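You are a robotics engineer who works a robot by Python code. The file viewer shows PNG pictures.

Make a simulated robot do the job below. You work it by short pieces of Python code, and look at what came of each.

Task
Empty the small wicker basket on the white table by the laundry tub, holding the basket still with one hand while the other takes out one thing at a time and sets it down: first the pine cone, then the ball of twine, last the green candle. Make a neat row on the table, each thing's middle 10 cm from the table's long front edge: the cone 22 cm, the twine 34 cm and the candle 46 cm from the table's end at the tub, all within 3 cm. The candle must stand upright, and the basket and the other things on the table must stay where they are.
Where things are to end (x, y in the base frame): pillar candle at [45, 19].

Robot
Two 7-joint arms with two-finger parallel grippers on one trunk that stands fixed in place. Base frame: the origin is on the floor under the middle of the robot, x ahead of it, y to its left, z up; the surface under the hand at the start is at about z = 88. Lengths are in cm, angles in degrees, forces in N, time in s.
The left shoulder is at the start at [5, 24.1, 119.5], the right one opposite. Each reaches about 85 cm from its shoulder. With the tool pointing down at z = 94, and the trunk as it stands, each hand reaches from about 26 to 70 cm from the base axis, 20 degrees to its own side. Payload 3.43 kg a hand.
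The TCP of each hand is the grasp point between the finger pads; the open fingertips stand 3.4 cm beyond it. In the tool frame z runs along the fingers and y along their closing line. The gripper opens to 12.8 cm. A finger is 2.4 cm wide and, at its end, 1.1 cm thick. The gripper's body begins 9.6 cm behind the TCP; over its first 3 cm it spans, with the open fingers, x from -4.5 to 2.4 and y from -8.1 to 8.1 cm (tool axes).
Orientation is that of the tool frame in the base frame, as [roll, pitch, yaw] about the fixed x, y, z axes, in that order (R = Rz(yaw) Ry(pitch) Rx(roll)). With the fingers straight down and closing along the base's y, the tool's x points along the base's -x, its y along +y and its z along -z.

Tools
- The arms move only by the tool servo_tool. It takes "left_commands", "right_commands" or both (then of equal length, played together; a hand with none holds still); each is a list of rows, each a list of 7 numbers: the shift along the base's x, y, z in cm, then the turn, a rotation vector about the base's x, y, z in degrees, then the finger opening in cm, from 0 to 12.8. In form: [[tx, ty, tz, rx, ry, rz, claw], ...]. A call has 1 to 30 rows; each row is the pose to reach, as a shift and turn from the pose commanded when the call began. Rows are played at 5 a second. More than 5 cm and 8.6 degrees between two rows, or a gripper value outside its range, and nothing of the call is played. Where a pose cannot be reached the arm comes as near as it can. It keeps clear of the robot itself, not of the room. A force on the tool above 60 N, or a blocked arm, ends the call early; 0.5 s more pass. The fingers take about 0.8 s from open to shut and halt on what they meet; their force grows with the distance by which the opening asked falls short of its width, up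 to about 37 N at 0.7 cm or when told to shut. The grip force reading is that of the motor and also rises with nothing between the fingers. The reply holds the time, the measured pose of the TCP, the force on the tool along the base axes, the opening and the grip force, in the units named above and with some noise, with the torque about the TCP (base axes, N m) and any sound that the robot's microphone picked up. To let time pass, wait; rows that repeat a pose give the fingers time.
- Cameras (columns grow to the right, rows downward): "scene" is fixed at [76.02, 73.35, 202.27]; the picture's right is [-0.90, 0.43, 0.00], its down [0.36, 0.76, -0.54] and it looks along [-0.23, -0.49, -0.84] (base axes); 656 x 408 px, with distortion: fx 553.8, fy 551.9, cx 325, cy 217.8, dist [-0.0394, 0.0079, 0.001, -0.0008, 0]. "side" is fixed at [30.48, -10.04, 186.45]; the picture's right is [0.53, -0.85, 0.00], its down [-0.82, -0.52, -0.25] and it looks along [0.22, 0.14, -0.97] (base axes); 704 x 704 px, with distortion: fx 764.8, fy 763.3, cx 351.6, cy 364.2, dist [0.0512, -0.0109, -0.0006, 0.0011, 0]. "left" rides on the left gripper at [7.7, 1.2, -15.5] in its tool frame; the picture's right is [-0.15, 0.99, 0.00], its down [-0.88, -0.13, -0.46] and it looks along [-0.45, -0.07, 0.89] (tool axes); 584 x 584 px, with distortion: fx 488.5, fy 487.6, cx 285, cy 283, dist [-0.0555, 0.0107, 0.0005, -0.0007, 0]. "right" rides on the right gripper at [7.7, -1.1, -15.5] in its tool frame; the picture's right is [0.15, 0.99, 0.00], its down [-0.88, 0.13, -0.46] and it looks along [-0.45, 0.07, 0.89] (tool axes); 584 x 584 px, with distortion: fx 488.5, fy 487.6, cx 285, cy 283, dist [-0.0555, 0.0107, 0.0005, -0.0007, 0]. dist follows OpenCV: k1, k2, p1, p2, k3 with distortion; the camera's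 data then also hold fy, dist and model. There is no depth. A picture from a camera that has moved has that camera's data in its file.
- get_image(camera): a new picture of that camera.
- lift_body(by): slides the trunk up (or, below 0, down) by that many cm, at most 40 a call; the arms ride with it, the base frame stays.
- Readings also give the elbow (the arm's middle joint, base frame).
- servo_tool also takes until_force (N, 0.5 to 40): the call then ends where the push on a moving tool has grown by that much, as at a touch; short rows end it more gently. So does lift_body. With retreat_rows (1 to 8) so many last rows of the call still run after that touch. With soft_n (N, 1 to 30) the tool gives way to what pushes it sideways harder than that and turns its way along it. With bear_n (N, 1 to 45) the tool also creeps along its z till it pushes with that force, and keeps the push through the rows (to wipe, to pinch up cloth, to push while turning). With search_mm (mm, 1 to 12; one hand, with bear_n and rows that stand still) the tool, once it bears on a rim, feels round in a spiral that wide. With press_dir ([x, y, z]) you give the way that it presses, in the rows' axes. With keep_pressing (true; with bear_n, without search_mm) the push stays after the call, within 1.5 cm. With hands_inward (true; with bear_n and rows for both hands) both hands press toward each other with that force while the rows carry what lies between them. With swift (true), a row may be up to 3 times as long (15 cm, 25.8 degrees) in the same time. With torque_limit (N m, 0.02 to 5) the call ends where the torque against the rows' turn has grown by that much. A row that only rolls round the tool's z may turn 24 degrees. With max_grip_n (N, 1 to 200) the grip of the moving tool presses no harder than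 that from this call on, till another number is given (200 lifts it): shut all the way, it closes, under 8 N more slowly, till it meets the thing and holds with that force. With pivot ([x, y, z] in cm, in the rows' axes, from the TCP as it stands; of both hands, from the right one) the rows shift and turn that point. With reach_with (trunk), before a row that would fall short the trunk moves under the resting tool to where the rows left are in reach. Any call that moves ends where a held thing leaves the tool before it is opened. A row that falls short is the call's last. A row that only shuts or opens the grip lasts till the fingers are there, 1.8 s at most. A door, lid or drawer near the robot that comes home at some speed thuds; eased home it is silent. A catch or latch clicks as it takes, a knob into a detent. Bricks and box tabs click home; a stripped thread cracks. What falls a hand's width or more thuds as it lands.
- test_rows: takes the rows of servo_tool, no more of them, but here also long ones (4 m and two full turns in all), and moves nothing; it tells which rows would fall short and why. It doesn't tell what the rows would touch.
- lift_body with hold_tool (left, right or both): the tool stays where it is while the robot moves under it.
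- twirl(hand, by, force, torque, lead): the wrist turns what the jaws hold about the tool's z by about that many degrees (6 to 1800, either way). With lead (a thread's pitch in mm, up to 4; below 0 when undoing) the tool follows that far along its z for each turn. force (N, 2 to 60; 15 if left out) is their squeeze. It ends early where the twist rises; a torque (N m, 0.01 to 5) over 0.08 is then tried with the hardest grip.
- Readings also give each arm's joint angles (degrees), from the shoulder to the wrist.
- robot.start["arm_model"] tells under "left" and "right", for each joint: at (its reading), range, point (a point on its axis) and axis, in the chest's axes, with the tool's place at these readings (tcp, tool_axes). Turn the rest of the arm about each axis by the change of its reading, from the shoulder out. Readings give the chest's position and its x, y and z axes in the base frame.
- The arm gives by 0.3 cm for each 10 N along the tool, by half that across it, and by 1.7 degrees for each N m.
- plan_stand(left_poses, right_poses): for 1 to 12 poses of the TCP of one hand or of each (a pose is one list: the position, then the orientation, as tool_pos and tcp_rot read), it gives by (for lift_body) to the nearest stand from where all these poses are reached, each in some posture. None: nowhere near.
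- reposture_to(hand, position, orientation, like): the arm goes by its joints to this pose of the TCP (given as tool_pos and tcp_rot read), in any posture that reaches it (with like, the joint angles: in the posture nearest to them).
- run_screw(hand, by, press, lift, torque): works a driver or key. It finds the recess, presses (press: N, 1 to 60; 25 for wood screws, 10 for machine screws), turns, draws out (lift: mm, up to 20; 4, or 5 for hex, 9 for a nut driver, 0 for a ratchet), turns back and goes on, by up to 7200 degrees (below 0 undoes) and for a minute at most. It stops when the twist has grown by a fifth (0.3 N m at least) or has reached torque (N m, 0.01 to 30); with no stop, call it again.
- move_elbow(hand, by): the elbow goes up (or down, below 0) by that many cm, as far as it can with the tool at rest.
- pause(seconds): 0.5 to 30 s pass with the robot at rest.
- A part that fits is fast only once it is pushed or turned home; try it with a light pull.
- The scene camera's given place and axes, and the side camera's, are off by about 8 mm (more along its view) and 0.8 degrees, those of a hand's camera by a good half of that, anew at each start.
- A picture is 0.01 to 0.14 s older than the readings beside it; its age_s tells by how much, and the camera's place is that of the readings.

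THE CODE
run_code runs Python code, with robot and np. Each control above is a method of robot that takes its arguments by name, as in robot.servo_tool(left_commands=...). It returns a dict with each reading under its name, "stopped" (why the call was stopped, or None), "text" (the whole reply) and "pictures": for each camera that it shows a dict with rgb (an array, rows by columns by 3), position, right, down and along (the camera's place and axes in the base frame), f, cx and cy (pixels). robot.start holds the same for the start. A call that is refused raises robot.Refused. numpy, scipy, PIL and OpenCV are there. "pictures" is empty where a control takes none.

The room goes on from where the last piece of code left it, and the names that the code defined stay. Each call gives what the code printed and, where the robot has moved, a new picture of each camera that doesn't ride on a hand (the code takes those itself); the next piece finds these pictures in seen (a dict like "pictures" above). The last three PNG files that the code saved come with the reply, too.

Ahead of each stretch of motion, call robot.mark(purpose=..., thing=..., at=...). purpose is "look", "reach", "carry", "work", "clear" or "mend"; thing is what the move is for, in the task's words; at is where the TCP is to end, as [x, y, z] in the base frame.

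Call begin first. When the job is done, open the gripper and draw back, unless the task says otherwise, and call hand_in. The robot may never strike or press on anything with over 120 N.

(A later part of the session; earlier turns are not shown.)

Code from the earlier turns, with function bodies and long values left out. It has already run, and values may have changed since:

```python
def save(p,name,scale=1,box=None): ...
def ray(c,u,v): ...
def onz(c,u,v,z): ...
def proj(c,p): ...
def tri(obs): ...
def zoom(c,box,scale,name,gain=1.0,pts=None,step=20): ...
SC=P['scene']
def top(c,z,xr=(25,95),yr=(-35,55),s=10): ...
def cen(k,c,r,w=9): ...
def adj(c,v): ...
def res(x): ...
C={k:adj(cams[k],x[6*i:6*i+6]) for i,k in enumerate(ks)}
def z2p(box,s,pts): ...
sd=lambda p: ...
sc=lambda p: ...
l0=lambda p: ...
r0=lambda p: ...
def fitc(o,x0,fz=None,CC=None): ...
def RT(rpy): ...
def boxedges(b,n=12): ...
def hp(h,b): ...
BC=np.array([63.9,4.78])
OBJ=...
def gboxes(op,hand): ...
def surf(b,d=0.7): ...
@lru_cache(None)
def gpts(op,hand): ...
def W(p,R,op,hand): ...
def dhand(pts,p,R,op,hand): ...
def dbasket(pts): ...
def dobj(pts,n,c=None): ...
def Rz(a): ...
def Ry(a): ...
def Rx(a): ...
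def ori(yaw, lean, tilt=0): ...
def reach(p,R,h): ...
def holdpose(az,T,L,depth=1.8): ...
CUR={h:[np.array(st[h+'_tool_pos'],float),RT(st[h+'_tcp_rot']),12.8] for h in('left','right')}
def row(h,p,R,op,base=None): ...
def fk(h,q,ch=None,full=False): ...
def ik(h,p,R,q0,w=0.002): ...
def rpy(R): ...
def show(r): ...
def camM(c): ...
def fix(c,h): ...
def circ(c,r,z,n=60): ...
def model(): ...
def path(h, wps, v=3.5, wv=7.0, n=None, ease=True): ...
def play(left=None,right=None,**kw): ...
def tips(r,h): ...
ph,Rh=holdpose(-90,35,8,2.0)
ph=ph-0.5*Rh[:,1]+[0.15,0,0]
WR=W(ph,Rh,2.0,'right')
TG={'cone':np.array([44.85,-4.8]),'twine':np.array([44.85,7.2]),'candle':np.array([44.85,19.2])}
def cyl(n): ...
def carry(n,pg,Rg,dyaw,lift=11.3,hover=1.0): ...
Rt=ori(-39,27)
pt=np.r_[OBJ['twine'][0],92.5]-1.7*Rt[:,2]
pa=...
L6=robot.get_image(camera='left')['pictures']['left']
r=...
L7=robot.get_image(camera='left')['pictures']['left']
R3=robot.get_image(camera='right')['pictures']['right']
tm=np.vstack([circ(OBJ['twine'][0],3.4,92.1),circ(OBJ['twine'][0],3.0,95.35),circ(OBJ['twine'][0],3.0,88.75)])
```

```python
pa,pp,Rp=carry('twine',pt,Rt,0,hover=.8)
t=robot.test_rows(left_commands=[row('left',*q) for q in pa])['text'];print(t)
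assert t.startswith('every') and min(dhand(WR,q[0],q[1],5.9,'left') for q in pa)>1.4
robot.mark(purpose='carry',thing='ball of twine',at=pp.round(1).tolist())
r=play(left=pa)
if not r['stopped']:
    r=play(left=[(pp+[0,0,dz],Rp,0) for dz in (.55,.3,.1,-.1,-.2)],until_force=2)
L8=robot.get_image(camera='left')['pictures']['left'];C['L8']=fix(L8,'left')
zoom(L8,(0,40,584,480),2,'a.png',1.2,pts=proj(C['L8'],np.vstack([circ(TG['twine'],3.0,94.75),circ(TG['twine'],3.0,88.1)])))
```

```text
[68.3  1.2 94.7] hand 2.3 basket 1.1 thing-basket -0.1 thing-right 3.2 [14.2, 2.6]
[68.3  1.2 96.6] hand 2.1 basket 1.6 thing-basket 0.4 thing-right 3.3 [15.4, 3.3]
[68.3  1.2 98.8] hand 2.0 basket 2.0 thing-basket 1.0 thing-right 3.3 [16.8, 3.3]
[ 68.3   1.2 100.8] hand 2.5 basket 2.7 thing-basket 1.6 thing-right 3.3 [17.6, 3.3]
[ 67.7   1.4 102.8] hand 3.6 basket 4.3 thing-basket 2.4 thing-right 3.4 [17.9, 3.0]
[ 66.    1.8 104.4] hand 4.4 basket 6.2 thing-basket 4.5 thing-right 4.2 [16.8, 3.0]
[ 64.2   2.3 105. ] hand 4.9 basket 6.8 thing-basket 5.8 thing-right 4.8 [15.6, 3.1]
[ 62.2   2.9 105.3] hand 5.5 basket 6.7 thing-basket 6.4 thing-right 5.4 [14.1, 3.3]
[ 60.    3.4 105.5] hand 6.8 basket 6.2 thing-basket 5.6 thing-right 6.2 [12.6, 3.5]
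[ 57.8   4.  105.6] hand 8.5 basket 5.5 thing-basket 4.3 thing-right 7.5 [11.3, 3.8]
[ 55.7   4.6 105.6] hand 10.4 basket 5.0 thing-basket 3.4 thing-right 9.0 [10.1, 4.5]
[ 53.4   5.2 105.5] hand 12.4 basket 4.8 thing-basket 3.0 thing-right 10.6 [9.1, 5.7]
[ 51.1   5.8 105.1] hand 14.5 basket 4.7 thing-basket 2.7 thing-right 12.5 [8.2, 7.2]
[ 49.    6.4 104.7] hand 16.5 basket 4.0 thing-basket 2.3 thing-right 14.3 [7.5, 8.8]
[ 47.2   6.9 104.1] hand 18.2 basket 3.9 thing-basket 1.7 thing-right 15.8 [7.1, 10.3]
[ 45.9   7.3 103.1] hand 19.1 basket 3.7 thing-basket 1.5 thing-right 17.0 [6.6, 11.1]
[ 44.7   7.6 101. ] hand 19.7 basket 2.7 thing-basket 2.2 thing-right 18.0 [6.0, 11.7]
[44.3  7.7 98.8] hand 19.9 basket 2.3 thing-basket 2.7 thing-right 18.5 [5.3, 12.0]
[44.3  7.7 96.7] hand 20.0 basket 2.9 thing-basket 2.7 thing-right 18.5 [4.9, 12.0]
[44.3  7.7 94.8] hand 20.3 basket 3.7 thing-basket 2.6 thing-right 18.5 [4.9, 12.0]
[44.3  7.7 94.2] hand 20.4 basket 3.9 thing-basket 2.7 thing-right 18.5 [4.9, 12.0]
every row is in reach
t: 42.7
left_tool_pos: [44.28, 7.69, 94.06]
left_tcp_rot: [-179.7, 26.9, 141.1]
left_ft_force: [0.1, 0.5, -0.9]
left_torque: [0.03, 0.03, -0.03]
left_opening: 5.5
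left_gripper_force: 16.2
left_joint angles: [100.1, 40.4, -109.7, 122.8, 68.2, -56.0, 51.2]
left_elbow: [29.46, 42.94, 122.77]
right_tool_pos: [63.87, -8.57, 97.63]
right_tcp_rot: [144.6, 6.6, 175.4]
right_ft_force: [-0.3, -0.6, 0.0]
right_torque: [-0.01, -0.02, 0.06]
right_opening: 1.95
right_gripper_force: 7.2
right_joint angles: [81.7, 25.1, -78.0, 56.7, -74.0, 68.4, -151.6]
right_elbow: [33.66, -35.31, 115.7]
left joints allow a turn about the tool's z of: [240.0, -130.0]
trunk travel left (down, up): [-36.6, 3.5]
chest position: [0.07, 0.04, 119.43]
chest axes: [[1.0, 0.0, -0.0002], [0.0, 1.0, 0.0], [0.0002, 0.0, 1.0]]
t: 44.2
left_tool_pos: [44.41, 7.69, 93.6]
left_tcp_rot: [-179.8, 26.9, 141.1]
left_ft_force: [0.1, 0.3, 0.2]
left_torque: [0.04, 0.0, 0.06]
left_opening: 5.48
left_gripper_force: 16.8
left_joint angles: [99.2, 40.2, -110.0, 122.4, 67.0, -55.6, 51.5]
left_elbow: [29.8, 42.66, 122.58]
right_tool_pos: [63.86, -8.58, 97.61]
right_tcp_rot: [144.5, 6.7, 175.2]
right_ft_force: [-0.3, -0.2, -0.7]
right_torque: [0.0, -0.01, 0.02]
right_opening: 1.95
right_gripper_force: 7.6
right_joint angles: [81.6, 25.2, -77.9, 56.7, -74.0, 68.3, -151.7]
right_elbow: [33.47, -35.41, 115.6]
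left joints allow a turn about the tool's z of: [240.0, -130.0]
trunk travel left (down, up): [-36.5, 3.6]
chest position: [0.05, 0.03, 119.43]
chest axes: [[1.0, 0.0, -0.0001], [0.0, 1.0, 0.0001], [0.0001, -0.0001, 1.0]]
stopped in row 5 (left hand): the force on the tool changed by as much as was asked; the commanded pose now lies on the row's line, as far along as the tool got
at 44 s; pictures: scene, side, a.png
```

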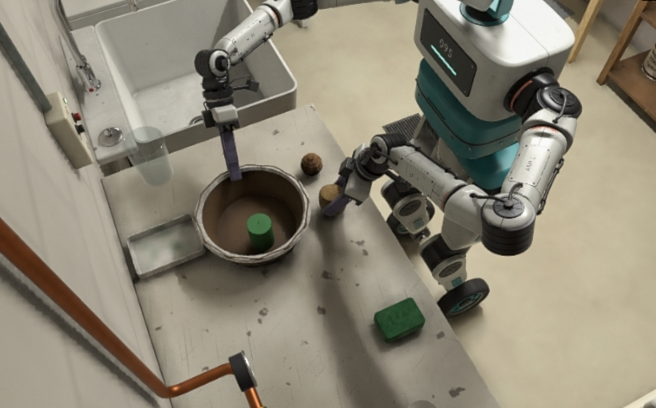

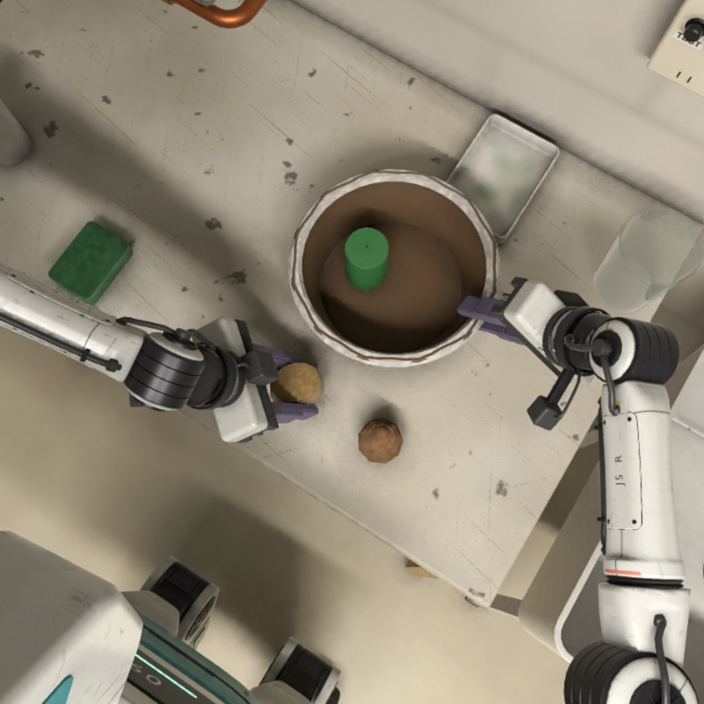

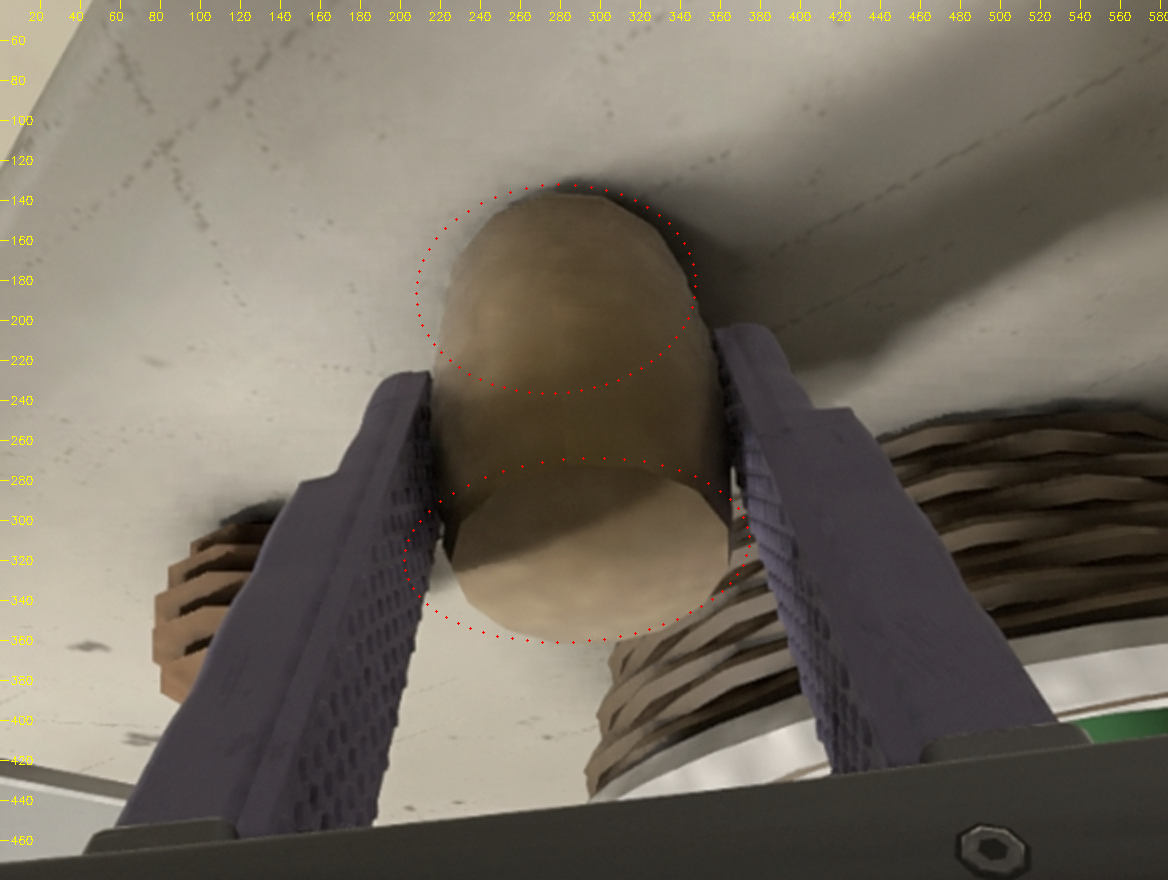

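```python
p0=np.array([pp[0],pp[1],93.5]);CUR['left']=[p0,Rp,5.5]
OBJ['twine']=(TG['twine'].copy(),3.45,94.8)
Rk=Rt;pk=np.r_[OBJ['candle'][0],93.2]-1.3*Rk[:,2];pre=pk-7.5*Rk[:,2]
robot.mark(purpose='clear',thing='ball of twine',at=(p0+[-.6,.5,7]).round(1).tolist())
r=play(left=[(p0,Rp,o) for o in(6.3,7.2,8.0,8.6)])
pa=path('left',[(p0+[-.6,.5,7],Rp,8.6),(np.array([47,8.6,104.3]),Rk,8.6),(np.array([56,10.8,104.5]),Rk,8.2),(pre,Rk,7.8)],v=2.8)
cl=[]
for q in pa+[(pk-d*Rk[:,2],Rk,7.8) for d in(6,4,2,0)]:
    w=W(*q,'left');cl.append([dbasket(w)]+[dobj(w,o) for o in OBJ]);print(q[0].round(1),np.round(cl[-1],1))
assert np.min(cl)>.7 and r['left_opening']>8.3
robot.mark(purpose='reach',thing='green candle',at=pk.round(1).tolist())
r=play(left=pa)
L9=robot.get_image(camera='left')['pictures']['left'];C['L9']=fix(L9,'left')
zoom(L9,(0,40,584,480),2,'a.png',1.5,pts=proj(C['L9'],np.vstack([model(),tips(r,'left')])))
```

```text
t: 45.7
left_tool_pos: [44.39, 7.7, 93.58]
left_tcp_rot: [-179.8, 26.9, 141.1]
left_ft_force: [-0.3, 0.2, 0.0]
left_mean force: [-0.14, -0.15, 0.03]
left_torque: [-0.01, -0.02, -0.02]
left_opening: 8.57
left_gripper_force: 0.0
left_joint angles: [99.1, 40.2, -110.0, 122.5, 66.9, -55.7, 51.5]
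left_elbow: [29.8, 42.66, 122.58]
right_tool_pos: [63.85, -8.58, 97.61]
right_tcp_rot: [144.5, 6.7, 175.2]
right_ft_force: [-0.4, 1.2, -0.1]
right_mean force: [-0.37, -0.61, -0.06]
right_torque: [0.07, -0.05, 0.01]
right_opening: 1.95
right_gripper_force: 7.3
right_joint angles: [81.6, 25.2, -77.9, 56.7, -74.0, 68.3, -151.6]
right_elbow: [33.47, -35.41, 115.6]
left joints allow a turn about the tool's z of: [240.0, -130.0]
trunk travel left (down, up): [-36.5, 3.6]
chest position: [0.06, 0.03, 119.43]
chest axes: [[1.0, 0.0, -0.0001], [0.0, 1.0, 0.0001], [0.0001, -0.0001, 1.0]]
[44.1  7.7 94.3] [ 3.8  4.4  0.8 11.7]
[43.8  7.9 96.4] [ 3.2  4.7  0.7 12. ]
[43.7  8.  98.8] [ 2.7  5.3  1.  12.1]
[ 43.7   8.2 101. ] [ 3.4  6.5  2.7 12.2]
[ 45.2   8.4 103.3] [ 4.3  8.1  4.9 11.4]
[ 47.2   8.6 104.3] [ 4.4  9.   5.9 10.1]
[ 49.5   9.2 104.4] [3.9 9.5 6.  8.5]
[ 52.    9.9 104.5] [ 3.8 10.6  6.2  7.1]
[ 54.5  10.5 104.5] [ 3.8 12.   7.   6.1]
[ 56.7  10.9 104.4] [ 4.1 13.3  8.2  5.4]
[ 58.7  11.2 103.2] [ 3.1 14.2  9.   4. ]
[ 60.3  11.3 101.6] [ 2.  14.9  9.7  2.6]
[ 60.8  11.3 101. ] [ 1.6 15.2 10.   2.2]
[61.3 10.9 99.7] [ 1.6 15.  10.   1.3]
[62.  10.3 97.9] [ 1.5 14.9  9.6  1.1]
[62.7  9.7 96.1] [ 1.1 14.5  9.6  1.1]
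[63.4  9.2 94.4] [ 1.  14.4  9.1  1.1]
t: 48.8
left_tool_pos: [60.78, 11.24, 100.94]
left_tcp_rot: [179.8, 27.0, 141.1]
left_ft_force: [-0.2, 0.2, 0.3]
left_torque: [0.01, 0.02, 0.0]
left_opening: 7.82
left_gripper_force: 0.0
left_joint angles: [100.1, 33.6, -100.5, 84.5, 93.0, -59.5, 12.7]
left_elbow: [31.55, 39.69, 123.92]
right_tool_pos: [63.86, -8.58, 97.6]
right_tcp_rot: [144.5, 6.7, 175.2]
right_ft_force: [1.0, -0.2, -0.1]
right_torque: [0.06, -0.04, 0.05]
right_opening: 1.95
right_gripper_force: 7.7
right_joint angles: [81.5, 25.2, -77.9, 56.7, -74.1, 68.2, -151.7]
right_elbow: [33.47, -35.41, 115.6]
left joints allow a turn about the tool's z of: [180.0, -160.0]
trunk travel left (down, up): [-36.5, 3.6]
chest position: [-0.07, -0.12, 119.38]
chest axes: [[1.0, 0.0, -0.0001], [0.0, 1.0, 0.0], [0.0001, 0.0, 1.0]]
at 49 s; pictures: scene, side, a.png
```

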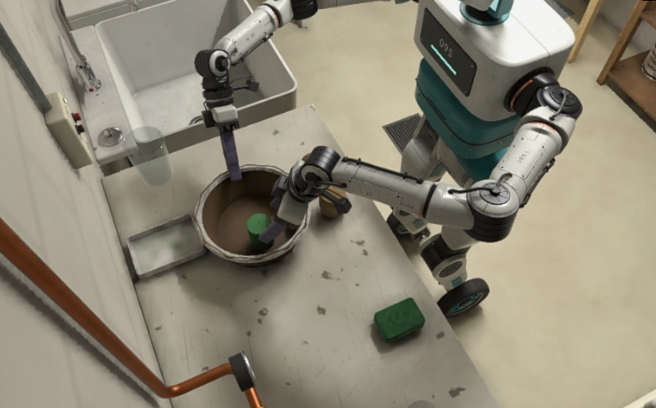

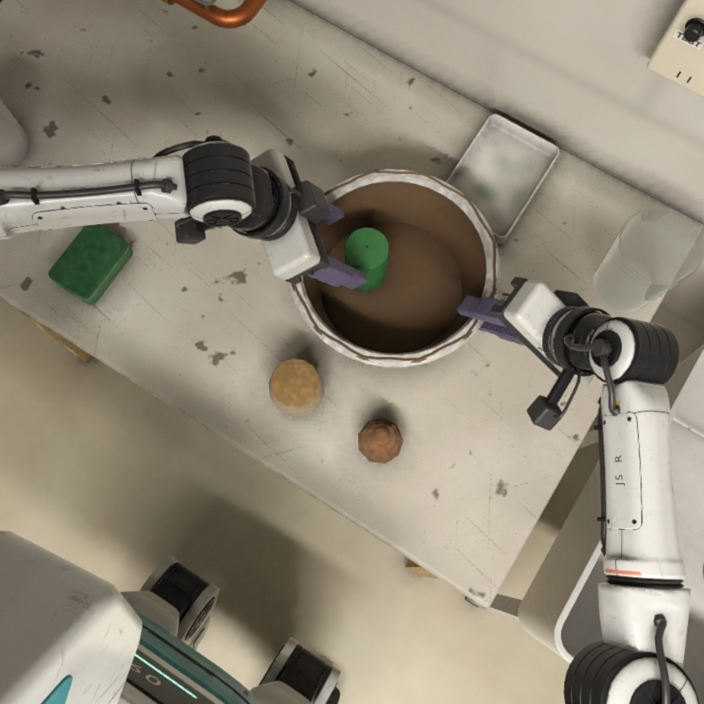

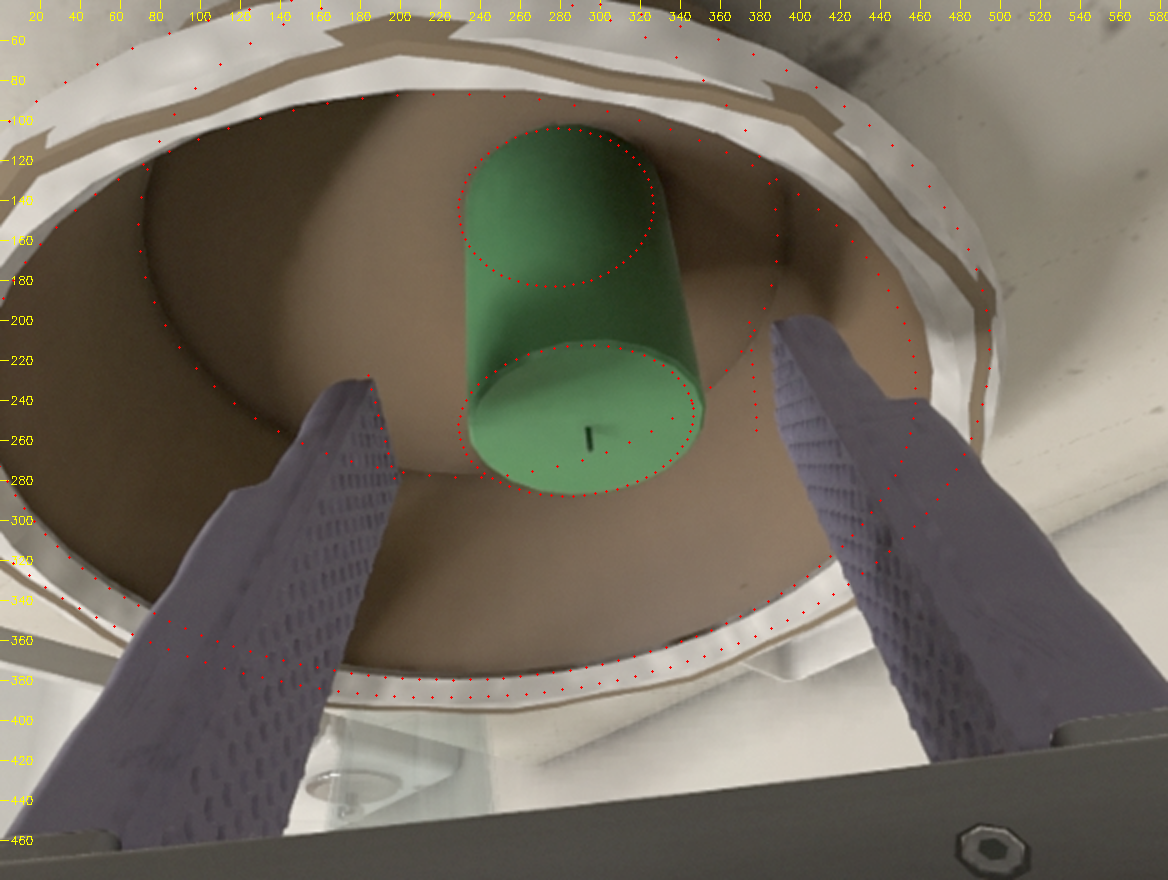

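```python
r=play(left=path('left',[(pk,Rk,7.8)],v=1.6),until_force=4)
if not r['stopped']:
    r=play(left=[(pk,Rk,0)],max_grip_n=20)
L10=robot.get_image(camera='left')['pictures']['left'];R4=robot.get_image(camera='right')['pictures']['right']
save(np.hstack([L10['rgb'],R4['rgb']]),'a.png')
```

```text
t: 52.4
left_tool_pos: [63.41, 9.0, 94.32]
left_tcp_rot: [179.8, 27.0, 141.1]
left_ft_force: [0.2, 0.2, -0.1]
left_torque: [-0.01, 0.03, -0.02]
left_opening: 7.82
left_gripper_force: 0.0
left_joint angles: [93.2, 26.5, -102.9, 74.7, 90.9, -53.0, 10.5]
left_elbow: [33.51, 36.21, 120.53]
right_tool_pos: [63.85, -8.57, 97.6]
right_tcp_rot: [144.5, 6.7, 175.2]
right_ft_force: [0.2, -0.6, -0.4]
right_torque: [0.01, -0.01, 0.03]
right_opening: 1.95
right_gripper_force: 7.1
right_joint angles: [81.6, 25.2, -77.9, 56.7, -74.1, 68.3, -151.6]
right_elbow: [33.47, -35.41, 115.6]
left joints allow a turn about the tool's z of: [180.0, -160.0]
trunk travel left (down, up): [-36.5, 3.6]
chest position: [-0.1, -0.09, 119.37]
chest axes: [[1.0, 0.0, -0.0001], [0.0, 1.0, 0.0001], [0.0001, -0.0001, 1.0]]
t: 53.9
left_tool_pos: [63.36, 9.13, 94.31]
left_tcp_rot: [179.9, 27.0, 141.1]
left_ft_force: [0.1, 0.6, 0.1]
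left_mean force: [0.08, 0.08, 0.08]
left_torque: [-0.04, 0.02, 0.01]
left_opening: 5.54
left_gripper_force: 18.2
left_joint angles: [93.2, 26.7, -102.8, 74.9, 90.9, -53.1, 10.6]
left_elbow: [33.73, 36.38, 120.74]
right_tool_pos: [63.86, -8.57, 97.6]
right_tcp_rot: [144.5, 6.7, 175.2]
right_ft_force: [0.3, -0.7, -0.2]
right_mean force: [-0.3, -0.19, 0.07]
right_torque: [0.04, 0.02, 0.02]
right_opening: 1.95
right_gripper_force: 7.6
right_joint angles: [81.6, 25.2, -77.9, 56.7, -74.1, 68.3, -151.6]
right_elbow: [33.47, -35.41, 115.6]
left joints allow a turn about the tool's z of: [180.0, -160.0]
trunk travel left (down, up): [-36.5, 3.6]
chest position: [-0.1, -0.09, 119.37]
chest axes: [[1.0, 0.0, -0.0001], [0.0, 1.0, 0.0], [0.0001, 0.0, 1.0]]
at 54 s; pictures: scene, side, a.png
```

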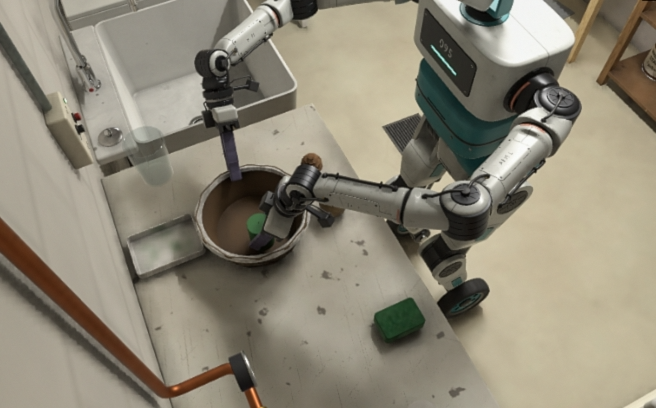

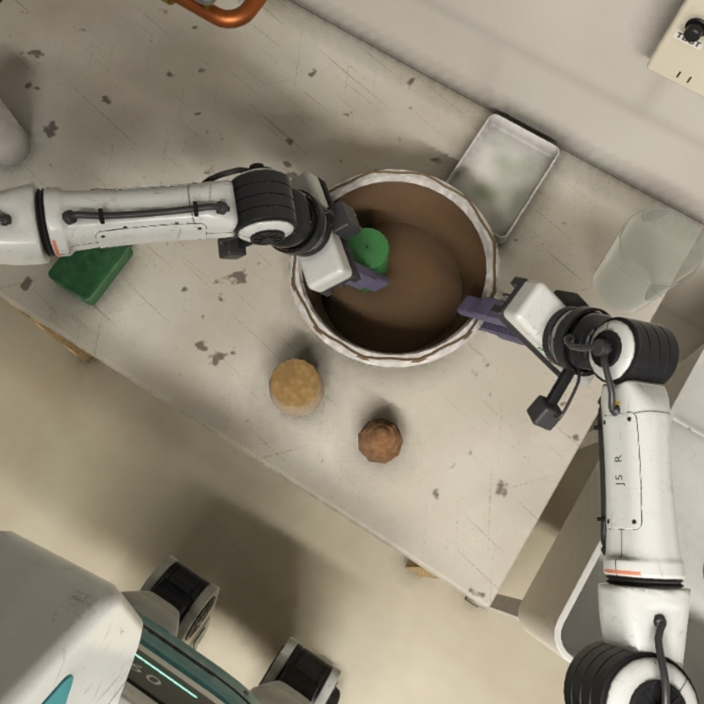

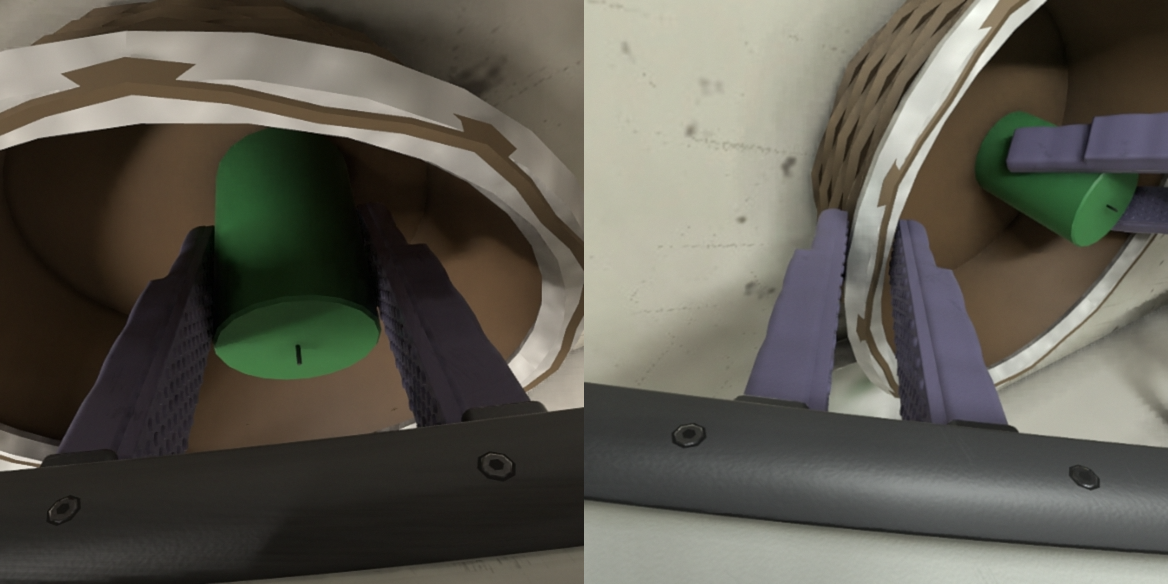

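```python
TG['candle']=np.array([44.9,19.15])
pa,pp,Rp=carry('candle',pk,Rk,0,hover=.9)
t=robot.test_rows(left_commands=[row('left',*q) for q in pa])['text'];print(t)
assert t.startswith('every')
robot.mark(purpose='carry',thing='green candle',at=pp.round(1).tolist())
r=play(left=pa)
if not r['stopped']:
    r=play(left=[(pp+[0,0,dz],Rp,0) for dz in (.6,.35,.15,0,-.15,-.3)],until_force=2.5)
L11=robot.get_image(camera='left')['pictures']['left'];C['L11']=fix(L11,'left')
zoom(L11,(0,40,584,480),2,'a.png',1.2,pts=proj(C['L11'],np.vstack([circ(TG['candle'],2.76,96.05),circ(TG['candle'],2.76,88.1)])))
```

```text
[63.4  9.2 95.1] hand 9.9 basket 2.1 thing-basket 2.8 thing-right 10.9 [15.3, 9.7]
[63.4  9.2 97. ] hand 9.4 basket 2.8 thing-basket 3.4 thing-right 10.9 [16.0, 11.2]
[63.4  9.2 99.3] hand 9.3 basket 3.8 thing-basket 4.0 thing-right 10.8 [16.7, 12.1]
[ 63.4   9.2 101.4] hand 9.8 basket 4.2 thing-basket 4.5 thing-right 10.8 [17.0, 12.9]
[ 62.8   9.5 103.5] hand 10.9 basket 5.1 thing-basket 4.5 thing-right 11.3 [17.3, 12.7]
[ 61.2  10.4 105. ] hand 12.6 basket 5.7 thing-basket 4.1 thing-right 12.6 [17.2, 11.8]
[ 59.6  11.3 105.5] hand 14.0 basket 5.5 thing-basket 3.4 thing-right 13.8 [16.9, 10.6]
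[ 57.5  12.4 105.7] hand 15.7 basket 5.2 thing-basket 3.0 thing-right 15.4 [16.6, 9.4]
[ 55.4  13.5 105.9] hand 17.6 basket 5.2 thing-basket 3.2 thing-right 17.1 [16.6, 8.4]
[ 53.4  14.6 105.9] hand 19.4 basket 5.5 thing-basket 3.2 thing-right 18.9 [16.7, 7.6]
[ 51.2  15.8 105.7] hand 21.4 basket 6.3 thing-basket 3.1 thing-right 20.9 [16.9, 6.9]
[ 49.1  17.  105.3] hand 23.4 basket 7.1 thing-basket 4.0 thing-right 22.9 [17.1, 6.5]
[ 47.2  18.  104.7] hand 25.2 basket 7.9 thing-basket 5.4 thing-right 24.6 [17.5, 6.2]
[ 46.   18.7 103.8] hand 26.3 basket 8.5 thing-basket 6.4 thing-right 25.9 [17.6, 6.0]
[ 44.9  19.2 101.8] hand 27.1 basket 8.6 thing-basket 7.3 thing-right 26.8 [17.5, 5.6]
[44.4 19.5 99.4] hand 27.4 basket 8.7 thing-basket 7.9 thing-right 27.3 [17.2, 4.8]
[44.4 19.5 97.2] hand 27.4 basket 8.8 thing-basket 7.9 thing-right 27.3 [17.1, 4.3]
[44.4 19.5 95.3] hand 27.6 basket 9.3 thing-basket 8.0 thing-right 27.4 [17.1, 4.3]
[44.4 19.5 94.7] hand 27.7 basket 9.5 thing-basket 7.9 thing-right 27.4 [17.1, 4.3]
every row is in reach
t: 58.0
left_tool_pos: [44.45, 19.5, 94.65]
left_tcp_rot: [179.8, 27.0, 141.1]
left_ft_force: [0.6, -0.1, -1.2]
left_torque: [0.02, 0.03, 0.01]
left_opening: 5.54
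left_gripper_force: 18.7
left_joint angles: [99.2, 64.1, -108.4, 126.0, 74.9, -54.9, 27.6]
left_elbow: [20.34, 51.21, 121.26]
right_tool_pos: [63.86, -8.58, 97.61]
right_tcp_rot: [144.5, 6.7, 175.2]
right_ft_force: [-0.2, -1.8, 0.3]
right_torque: [0.05, 0.0, 0.06]
right_opening: 1.95
right_gripper_force: 7.6
right_joint angles: [81.6, 25.2, -77.9, 56.7, -74.0, 68.4, -151.7]
right_elbow: [33.47, -35.41, 115.6]
left joints allow a turn about the tool's z of: [200.0, -140.0]
trunk travel left (down, up): [-36.5, 3.6]
chest position: [-0.09, -0.09, 119.39]
chest axes: [[1.0, 0.0, -0.0002], [0.0, 1.0, -0.0001], [0.0002, 0.0001, 1.0]]
t: 59.6
left_tool_pos: [44.32, 19.58, 93.96]
left_tcp_rot: [179.9, 27.0, 141.1]
left_ft_force: [-0.5, 0.8, -1.8]
left_torque: [-0.01, 0.03, -0.03]
left_opening: 5.54
left_gripper_force: 17.8
left_joint angles: [98.2, 63.9, -108.6, 125.7, 73.7, -54.2, 27.9]
left_elbow: [20.56, 51.05, 120.95]
right_tool_pos: [63.86, -8.57, 97.61]
right_tcp_rot: [144.5, 6.7, 175.2]
right_ft_force: [-0.6, 0.3, 0.6]
right_torque: [0.01, 0.02, 0.02]
right_opening: 1.95
right_gripper_force: 7.5
right_joint angles: [81.6, 25.2, -77.9, 56.7, -74.0, 68.4, -151.6]
right_elbow: [33.47, -35.41, 115.6]
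left joints allow a turn about the tool's z of: [200.0, -140.0]
trunk travel left (down, up): [-36.5, 3.6]
chest position: [-0.1, -0.09, 119.39]
chest axes: [[1.0, 0.0, -0.0001], [0.0, 1.0, 0.0], [0.0001, 0.0, 1.0]]
stopped in row 5 (left hand): the force on the tool changed by as much as was asked; the commanded pose now lies on the row's line, as far along as the tool got
at 60 s; pictures: scene, side, a.png
```

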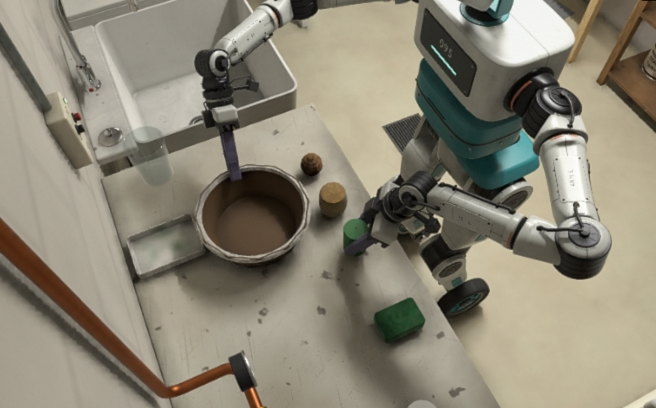

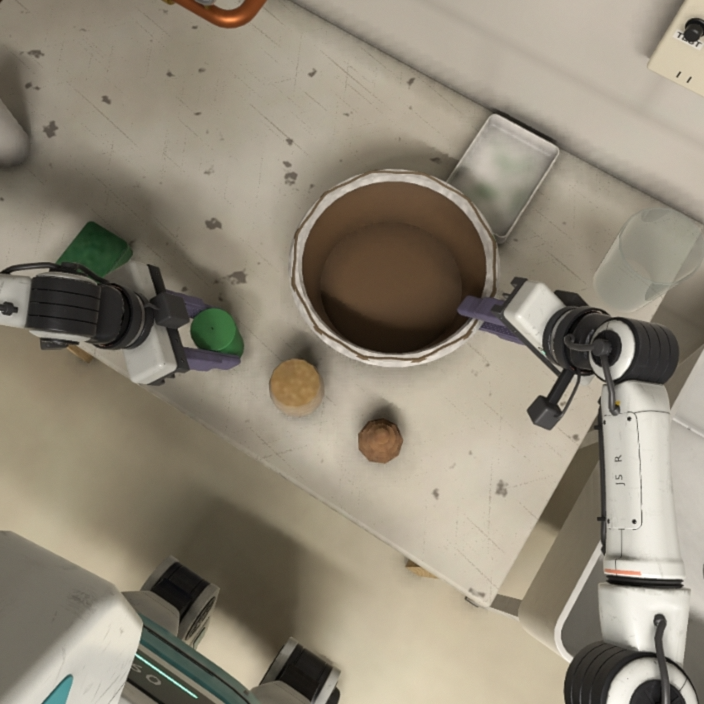

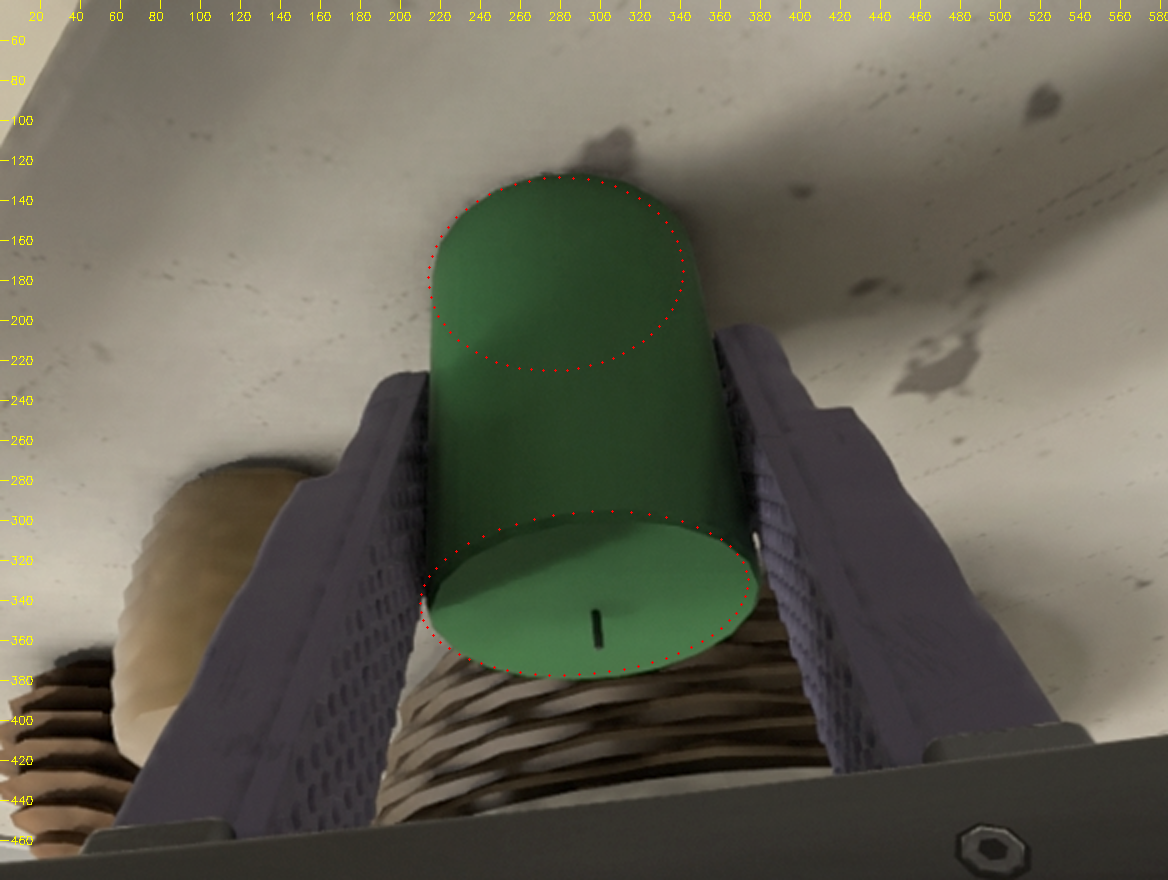

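```python
p0=CUR['left'][0]+[0,0,-.15];Rl=CUR['left'][1]
OBJ['candle']=(TG['candle'].copy(),2.76,96.7)
endL=p0+[-2.5,4,15]
robot.mark(purpose='carry',thing='green candle',at=p0.round(1).tolist())
r=play(left=[(p0,Rl,0)])
robot.mark(purpose='clear',thing='green candle',at=endL.round(1).tolist())
r=play(left=[(p0,Rl,o) for o in(6.0,6.8,7.9,9.0)])
assert r['left_opening']>8.5
la=path('left',[(p0+[-1,.8,7],Rl,9),(endL,Rl,10)],v=2.4,n=13)
endR=ph+[-8,-9,14]
CUR['right'][2]=5.0
ra=[(ph,Rh,o) for o in(3.0,4.2,5.0,5.0)]+path('right',[(ph-5.5*Rh[:,2],Rh,5),(endR,Rh,8)],v=2.8,n=9)
print([round(float(dbasket(W(*q,'right'))),1) for q in ra],[round(float(dobj(W(*q,'left'),'candle')),1) for q in la])
t=robot.test_rows(left_commands=[row('left',*q) for q in la],right_commands=[row('right',*q) for q in ra])['text'];print(t)
assert t.startswith('every')
robot.mark(purpose='clear',thing='wicker basket and green candle',at=endR.round(1).tolist())
r=play(left=la,right=ra)
```

```text
t: 59.9
left_tool_pos: [44.34, 19.57, 93.93]
left_tcp_rot: [179.9, 27.1, 141.2]
left_ft_force: [-0.2, 0.6, 1.3]
left_torque: [0.01, 0.1, 0.0]
left_opening: 5.54
left_gripper_force: 18.6
left_joint angles: [98.1, 63.9, -108.6, 125.6, 73.7, -54.1, 27.8]
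left_elbow: [20.56, 51.05, 120.95]
right_tool_pos: [63.85, -8.57, 97.62]
right_tcp_rot: [144.6, 6.5, 175.4]
right_ft_force: [-1.1, -0.2, 0.0]
right_torque: [0.01, -0.02, 0.01]
right_opening: 1.95
right_gripper_force: 7.4
right_joint angles: [81.6, 25.2, -77.9, 56.7, -74.1, 68.4, -151.6]
right_elbow: [33.47, -35.41, 115.6]
left joints allow a turn about the tool's z of: [200.0, -140.0]
trunk travel left (down, up): [-36.5, 3.6]
chest position: [-0.11, -0.08, 119.39]
chest axes: [[1.0, 0.0, 0.0], [0.0, 1.0, -0.0001], [0.0, 0.0001, 1.0]]
t: 62.1
left_tool_pos: [44.51, 19.44, 93.84]
left_tcp_rot: [-180.0, 27.1, 141.2]
left_ft_force: [-0.2, -0.4, 0.7]
left_mean force: [-0.04, -0.05, 0.24]
left_torque: [-0.04, -0.02, 0.02]
left_opening: 8.94
left_gripper_force: 0.0
left_joint angles: [97.9, 63.8, -108.7, 125.5, 73.6, -54.0, 27.8]
left_elbow: [20.39, 50.9, 120.83]
right_tool_pos: [63.85, -8.57, 97.61]
right_tcp_rot: [144.4, 6.6, 175.5]
right_ft_force: [-0.3, 0.4, 0.4]
right_mean force: [-0.01, -0.1, 0.04]
right_torque: [0.02, -0.01, -0.01]
right_opening: 1.95
right_gripper_force: 7.3
right_joint angles: [81.6, 25.2, -77.9, 56.7, -74.1, 68.4, -151.6]
right_elbow: [33.47, -35.41, 115.6]
left joints allow a turn about the tool's z of: [200.0, -140.0]
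trunk travel left (down, up): [-36.5, 3.6]
chest position: [-0.1, -0.09, 119.39]
chest axes: [[1.0, 0.0, -0.0001], [0.0, 1.0, 0.0], [0.0001, 0.0, 1.0]]
[0.6, 1.1, 1.5, 1.5, 1.5, 1.8, 3.5, 5.8, 8.2, 10.5, 12.8, 14.7, 15.3] [1.7, 1.6, 1.6, 1.6, 1.7, 2.0, 2.9, 4.0, 5.2, 6.4, 7.7, 8.7, 9.1]
every row is in reach
t: 65.2
left_tool_pos: [41.96, 23.55, 108.6]
left_tcp_rot: [179.9, 27.2, 141.2]
left_ft_force: [0.2, 0.7, 0.1]
left_torque: [0.01, 0.02, -0.01]
left_opening: 9.98
left_gripper_force: 0.1
left_joint angles: [115.7, 73.1, -96.3, 126.6, 99.5, -74.0, 16.1]
left_elbow: [14.84, 53.23, 123.8]
right_tool_pos: [55.77, -17.46, 111.68]
right_tcp_rot: [144.4, 7.0, 175.2]
right_ft_force: [0.3, 0.4, 0.3]
right_torque: [-0.02, -0.02, 0.01]
right_opening: 7.86
right_gripper_force: 0.0
right_joint angles: [91.9, 46.3, -71.7, 80.4, -68.7, 81.7, -141.1]
right_elbow: [27.62, -45.37, 120.77]
left joints allow a turn about the tool's z of: [180.0, -150.0]
right joints allow a turn about the tool's z of: [340.0, -30.0]
trunk travel left (down, up): [-36.5, 3.6]
chest position: [-0.11, -0.09, 119.34]
chest axes: [[1.0, 0.0, 0.0], [0.0, 1.0, 0.0], [0.0, 0.0, 1.0]]
at 65 s; pictures: scene, side
```

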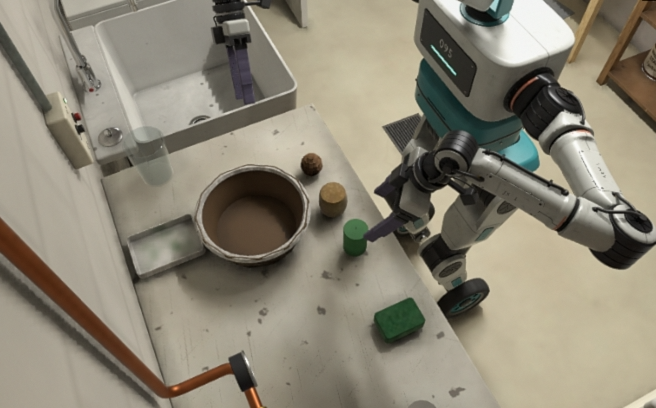

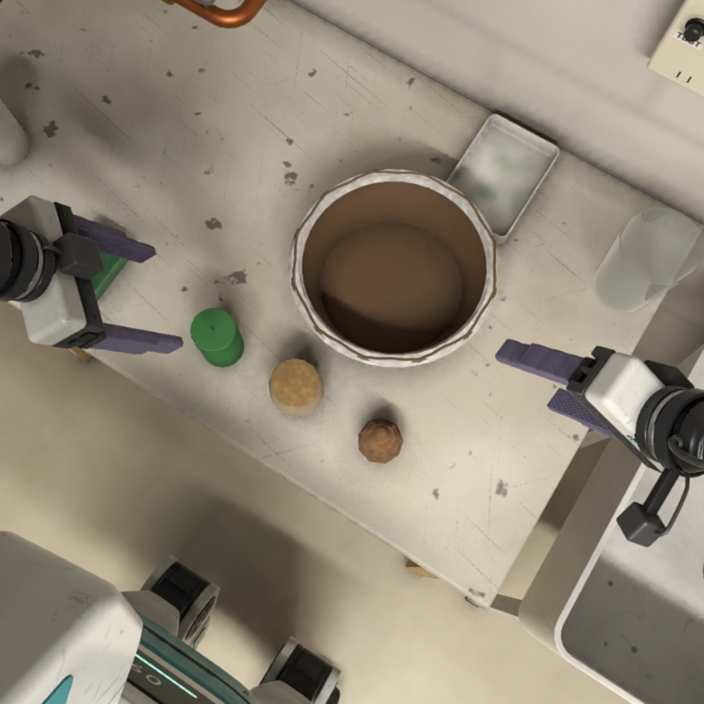

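```python
cor,_=tri([(C['SD'],490,607),(C['SC'],312.5,103)]);print('corner',cor)
for n,a,b in[('cone',(380.5,441),(311,163.5)),('twine',(295,383.5),(333.5,193)),('candle',(212.5,329),(355.5,230))]:
    p,e=tri([(C['SD'],*a),(C['SC'],*b)]);print(n,p,e,'from front edge %.1f, from tub end %.1f'%(p[0]-cor[0],p[1]-cor[1]))
d=np.abs(np.array(seen['scene']['rgb']).astype(int)-np.array(SC['rgb']).astype(int)).clip(0,255).astype(np.uint8);save(d,'b.png',1.5)
zoom(seen['side'],(150,140,560,630),2,'a.png',pts=proj(C['SD'],np.vstack([circ(BC,13.2,96.1,120),circ(TG['cone'],2.85,91),circ(TG['twine'],3,94.8),circ([45,19],2.76,96.05)])))
```

```text
corner [ 34.94 -26.77  87.68]
cone [44.84 -5.11 90.98] [0.01, 0.01] from front edge 9.9, from tub end 21.7
twine [44.69  7.42 94.28] [0.12, 0.12] from front edge 9.8, from tub end 34.2
candle [44.92 19.48 95.7 ] [0.01, 0.01] from front edge 10.0, from tub end 46.2
at 65 s; pictures: b.png, a.png
```

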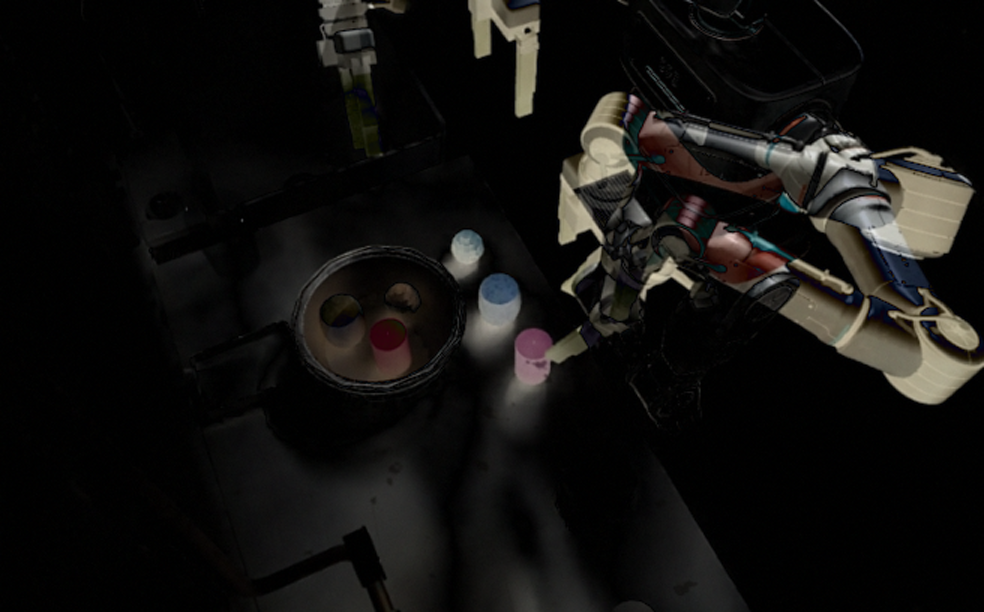

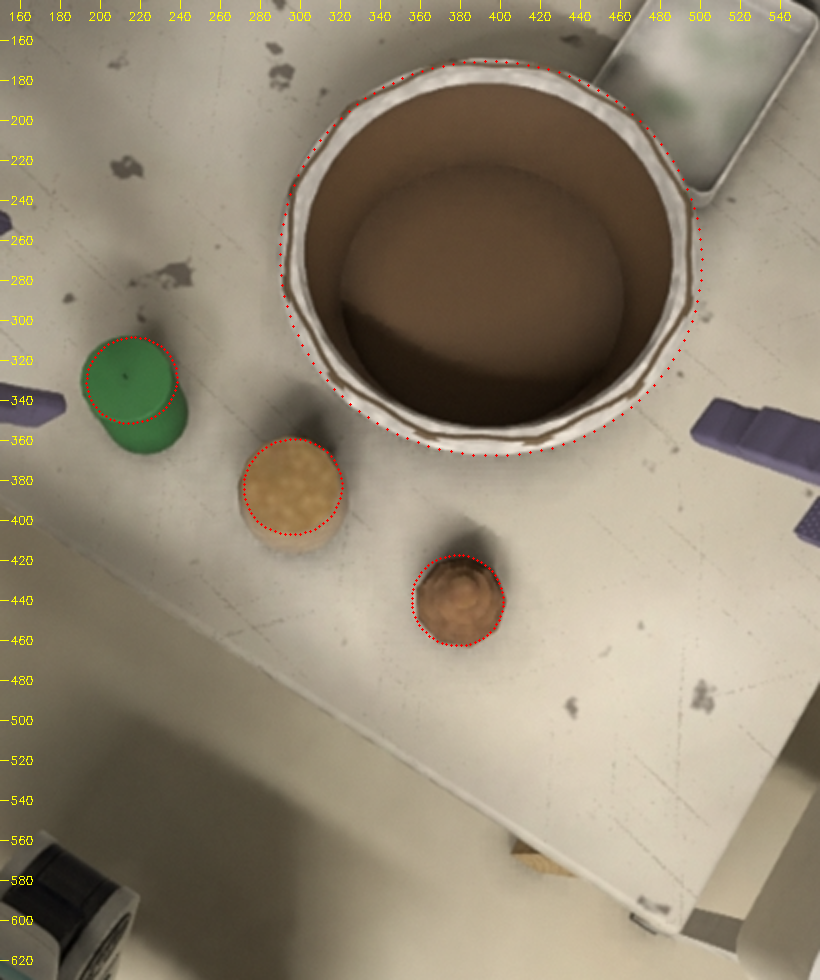

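Request:
hand_in()

```text
Handed in.
```

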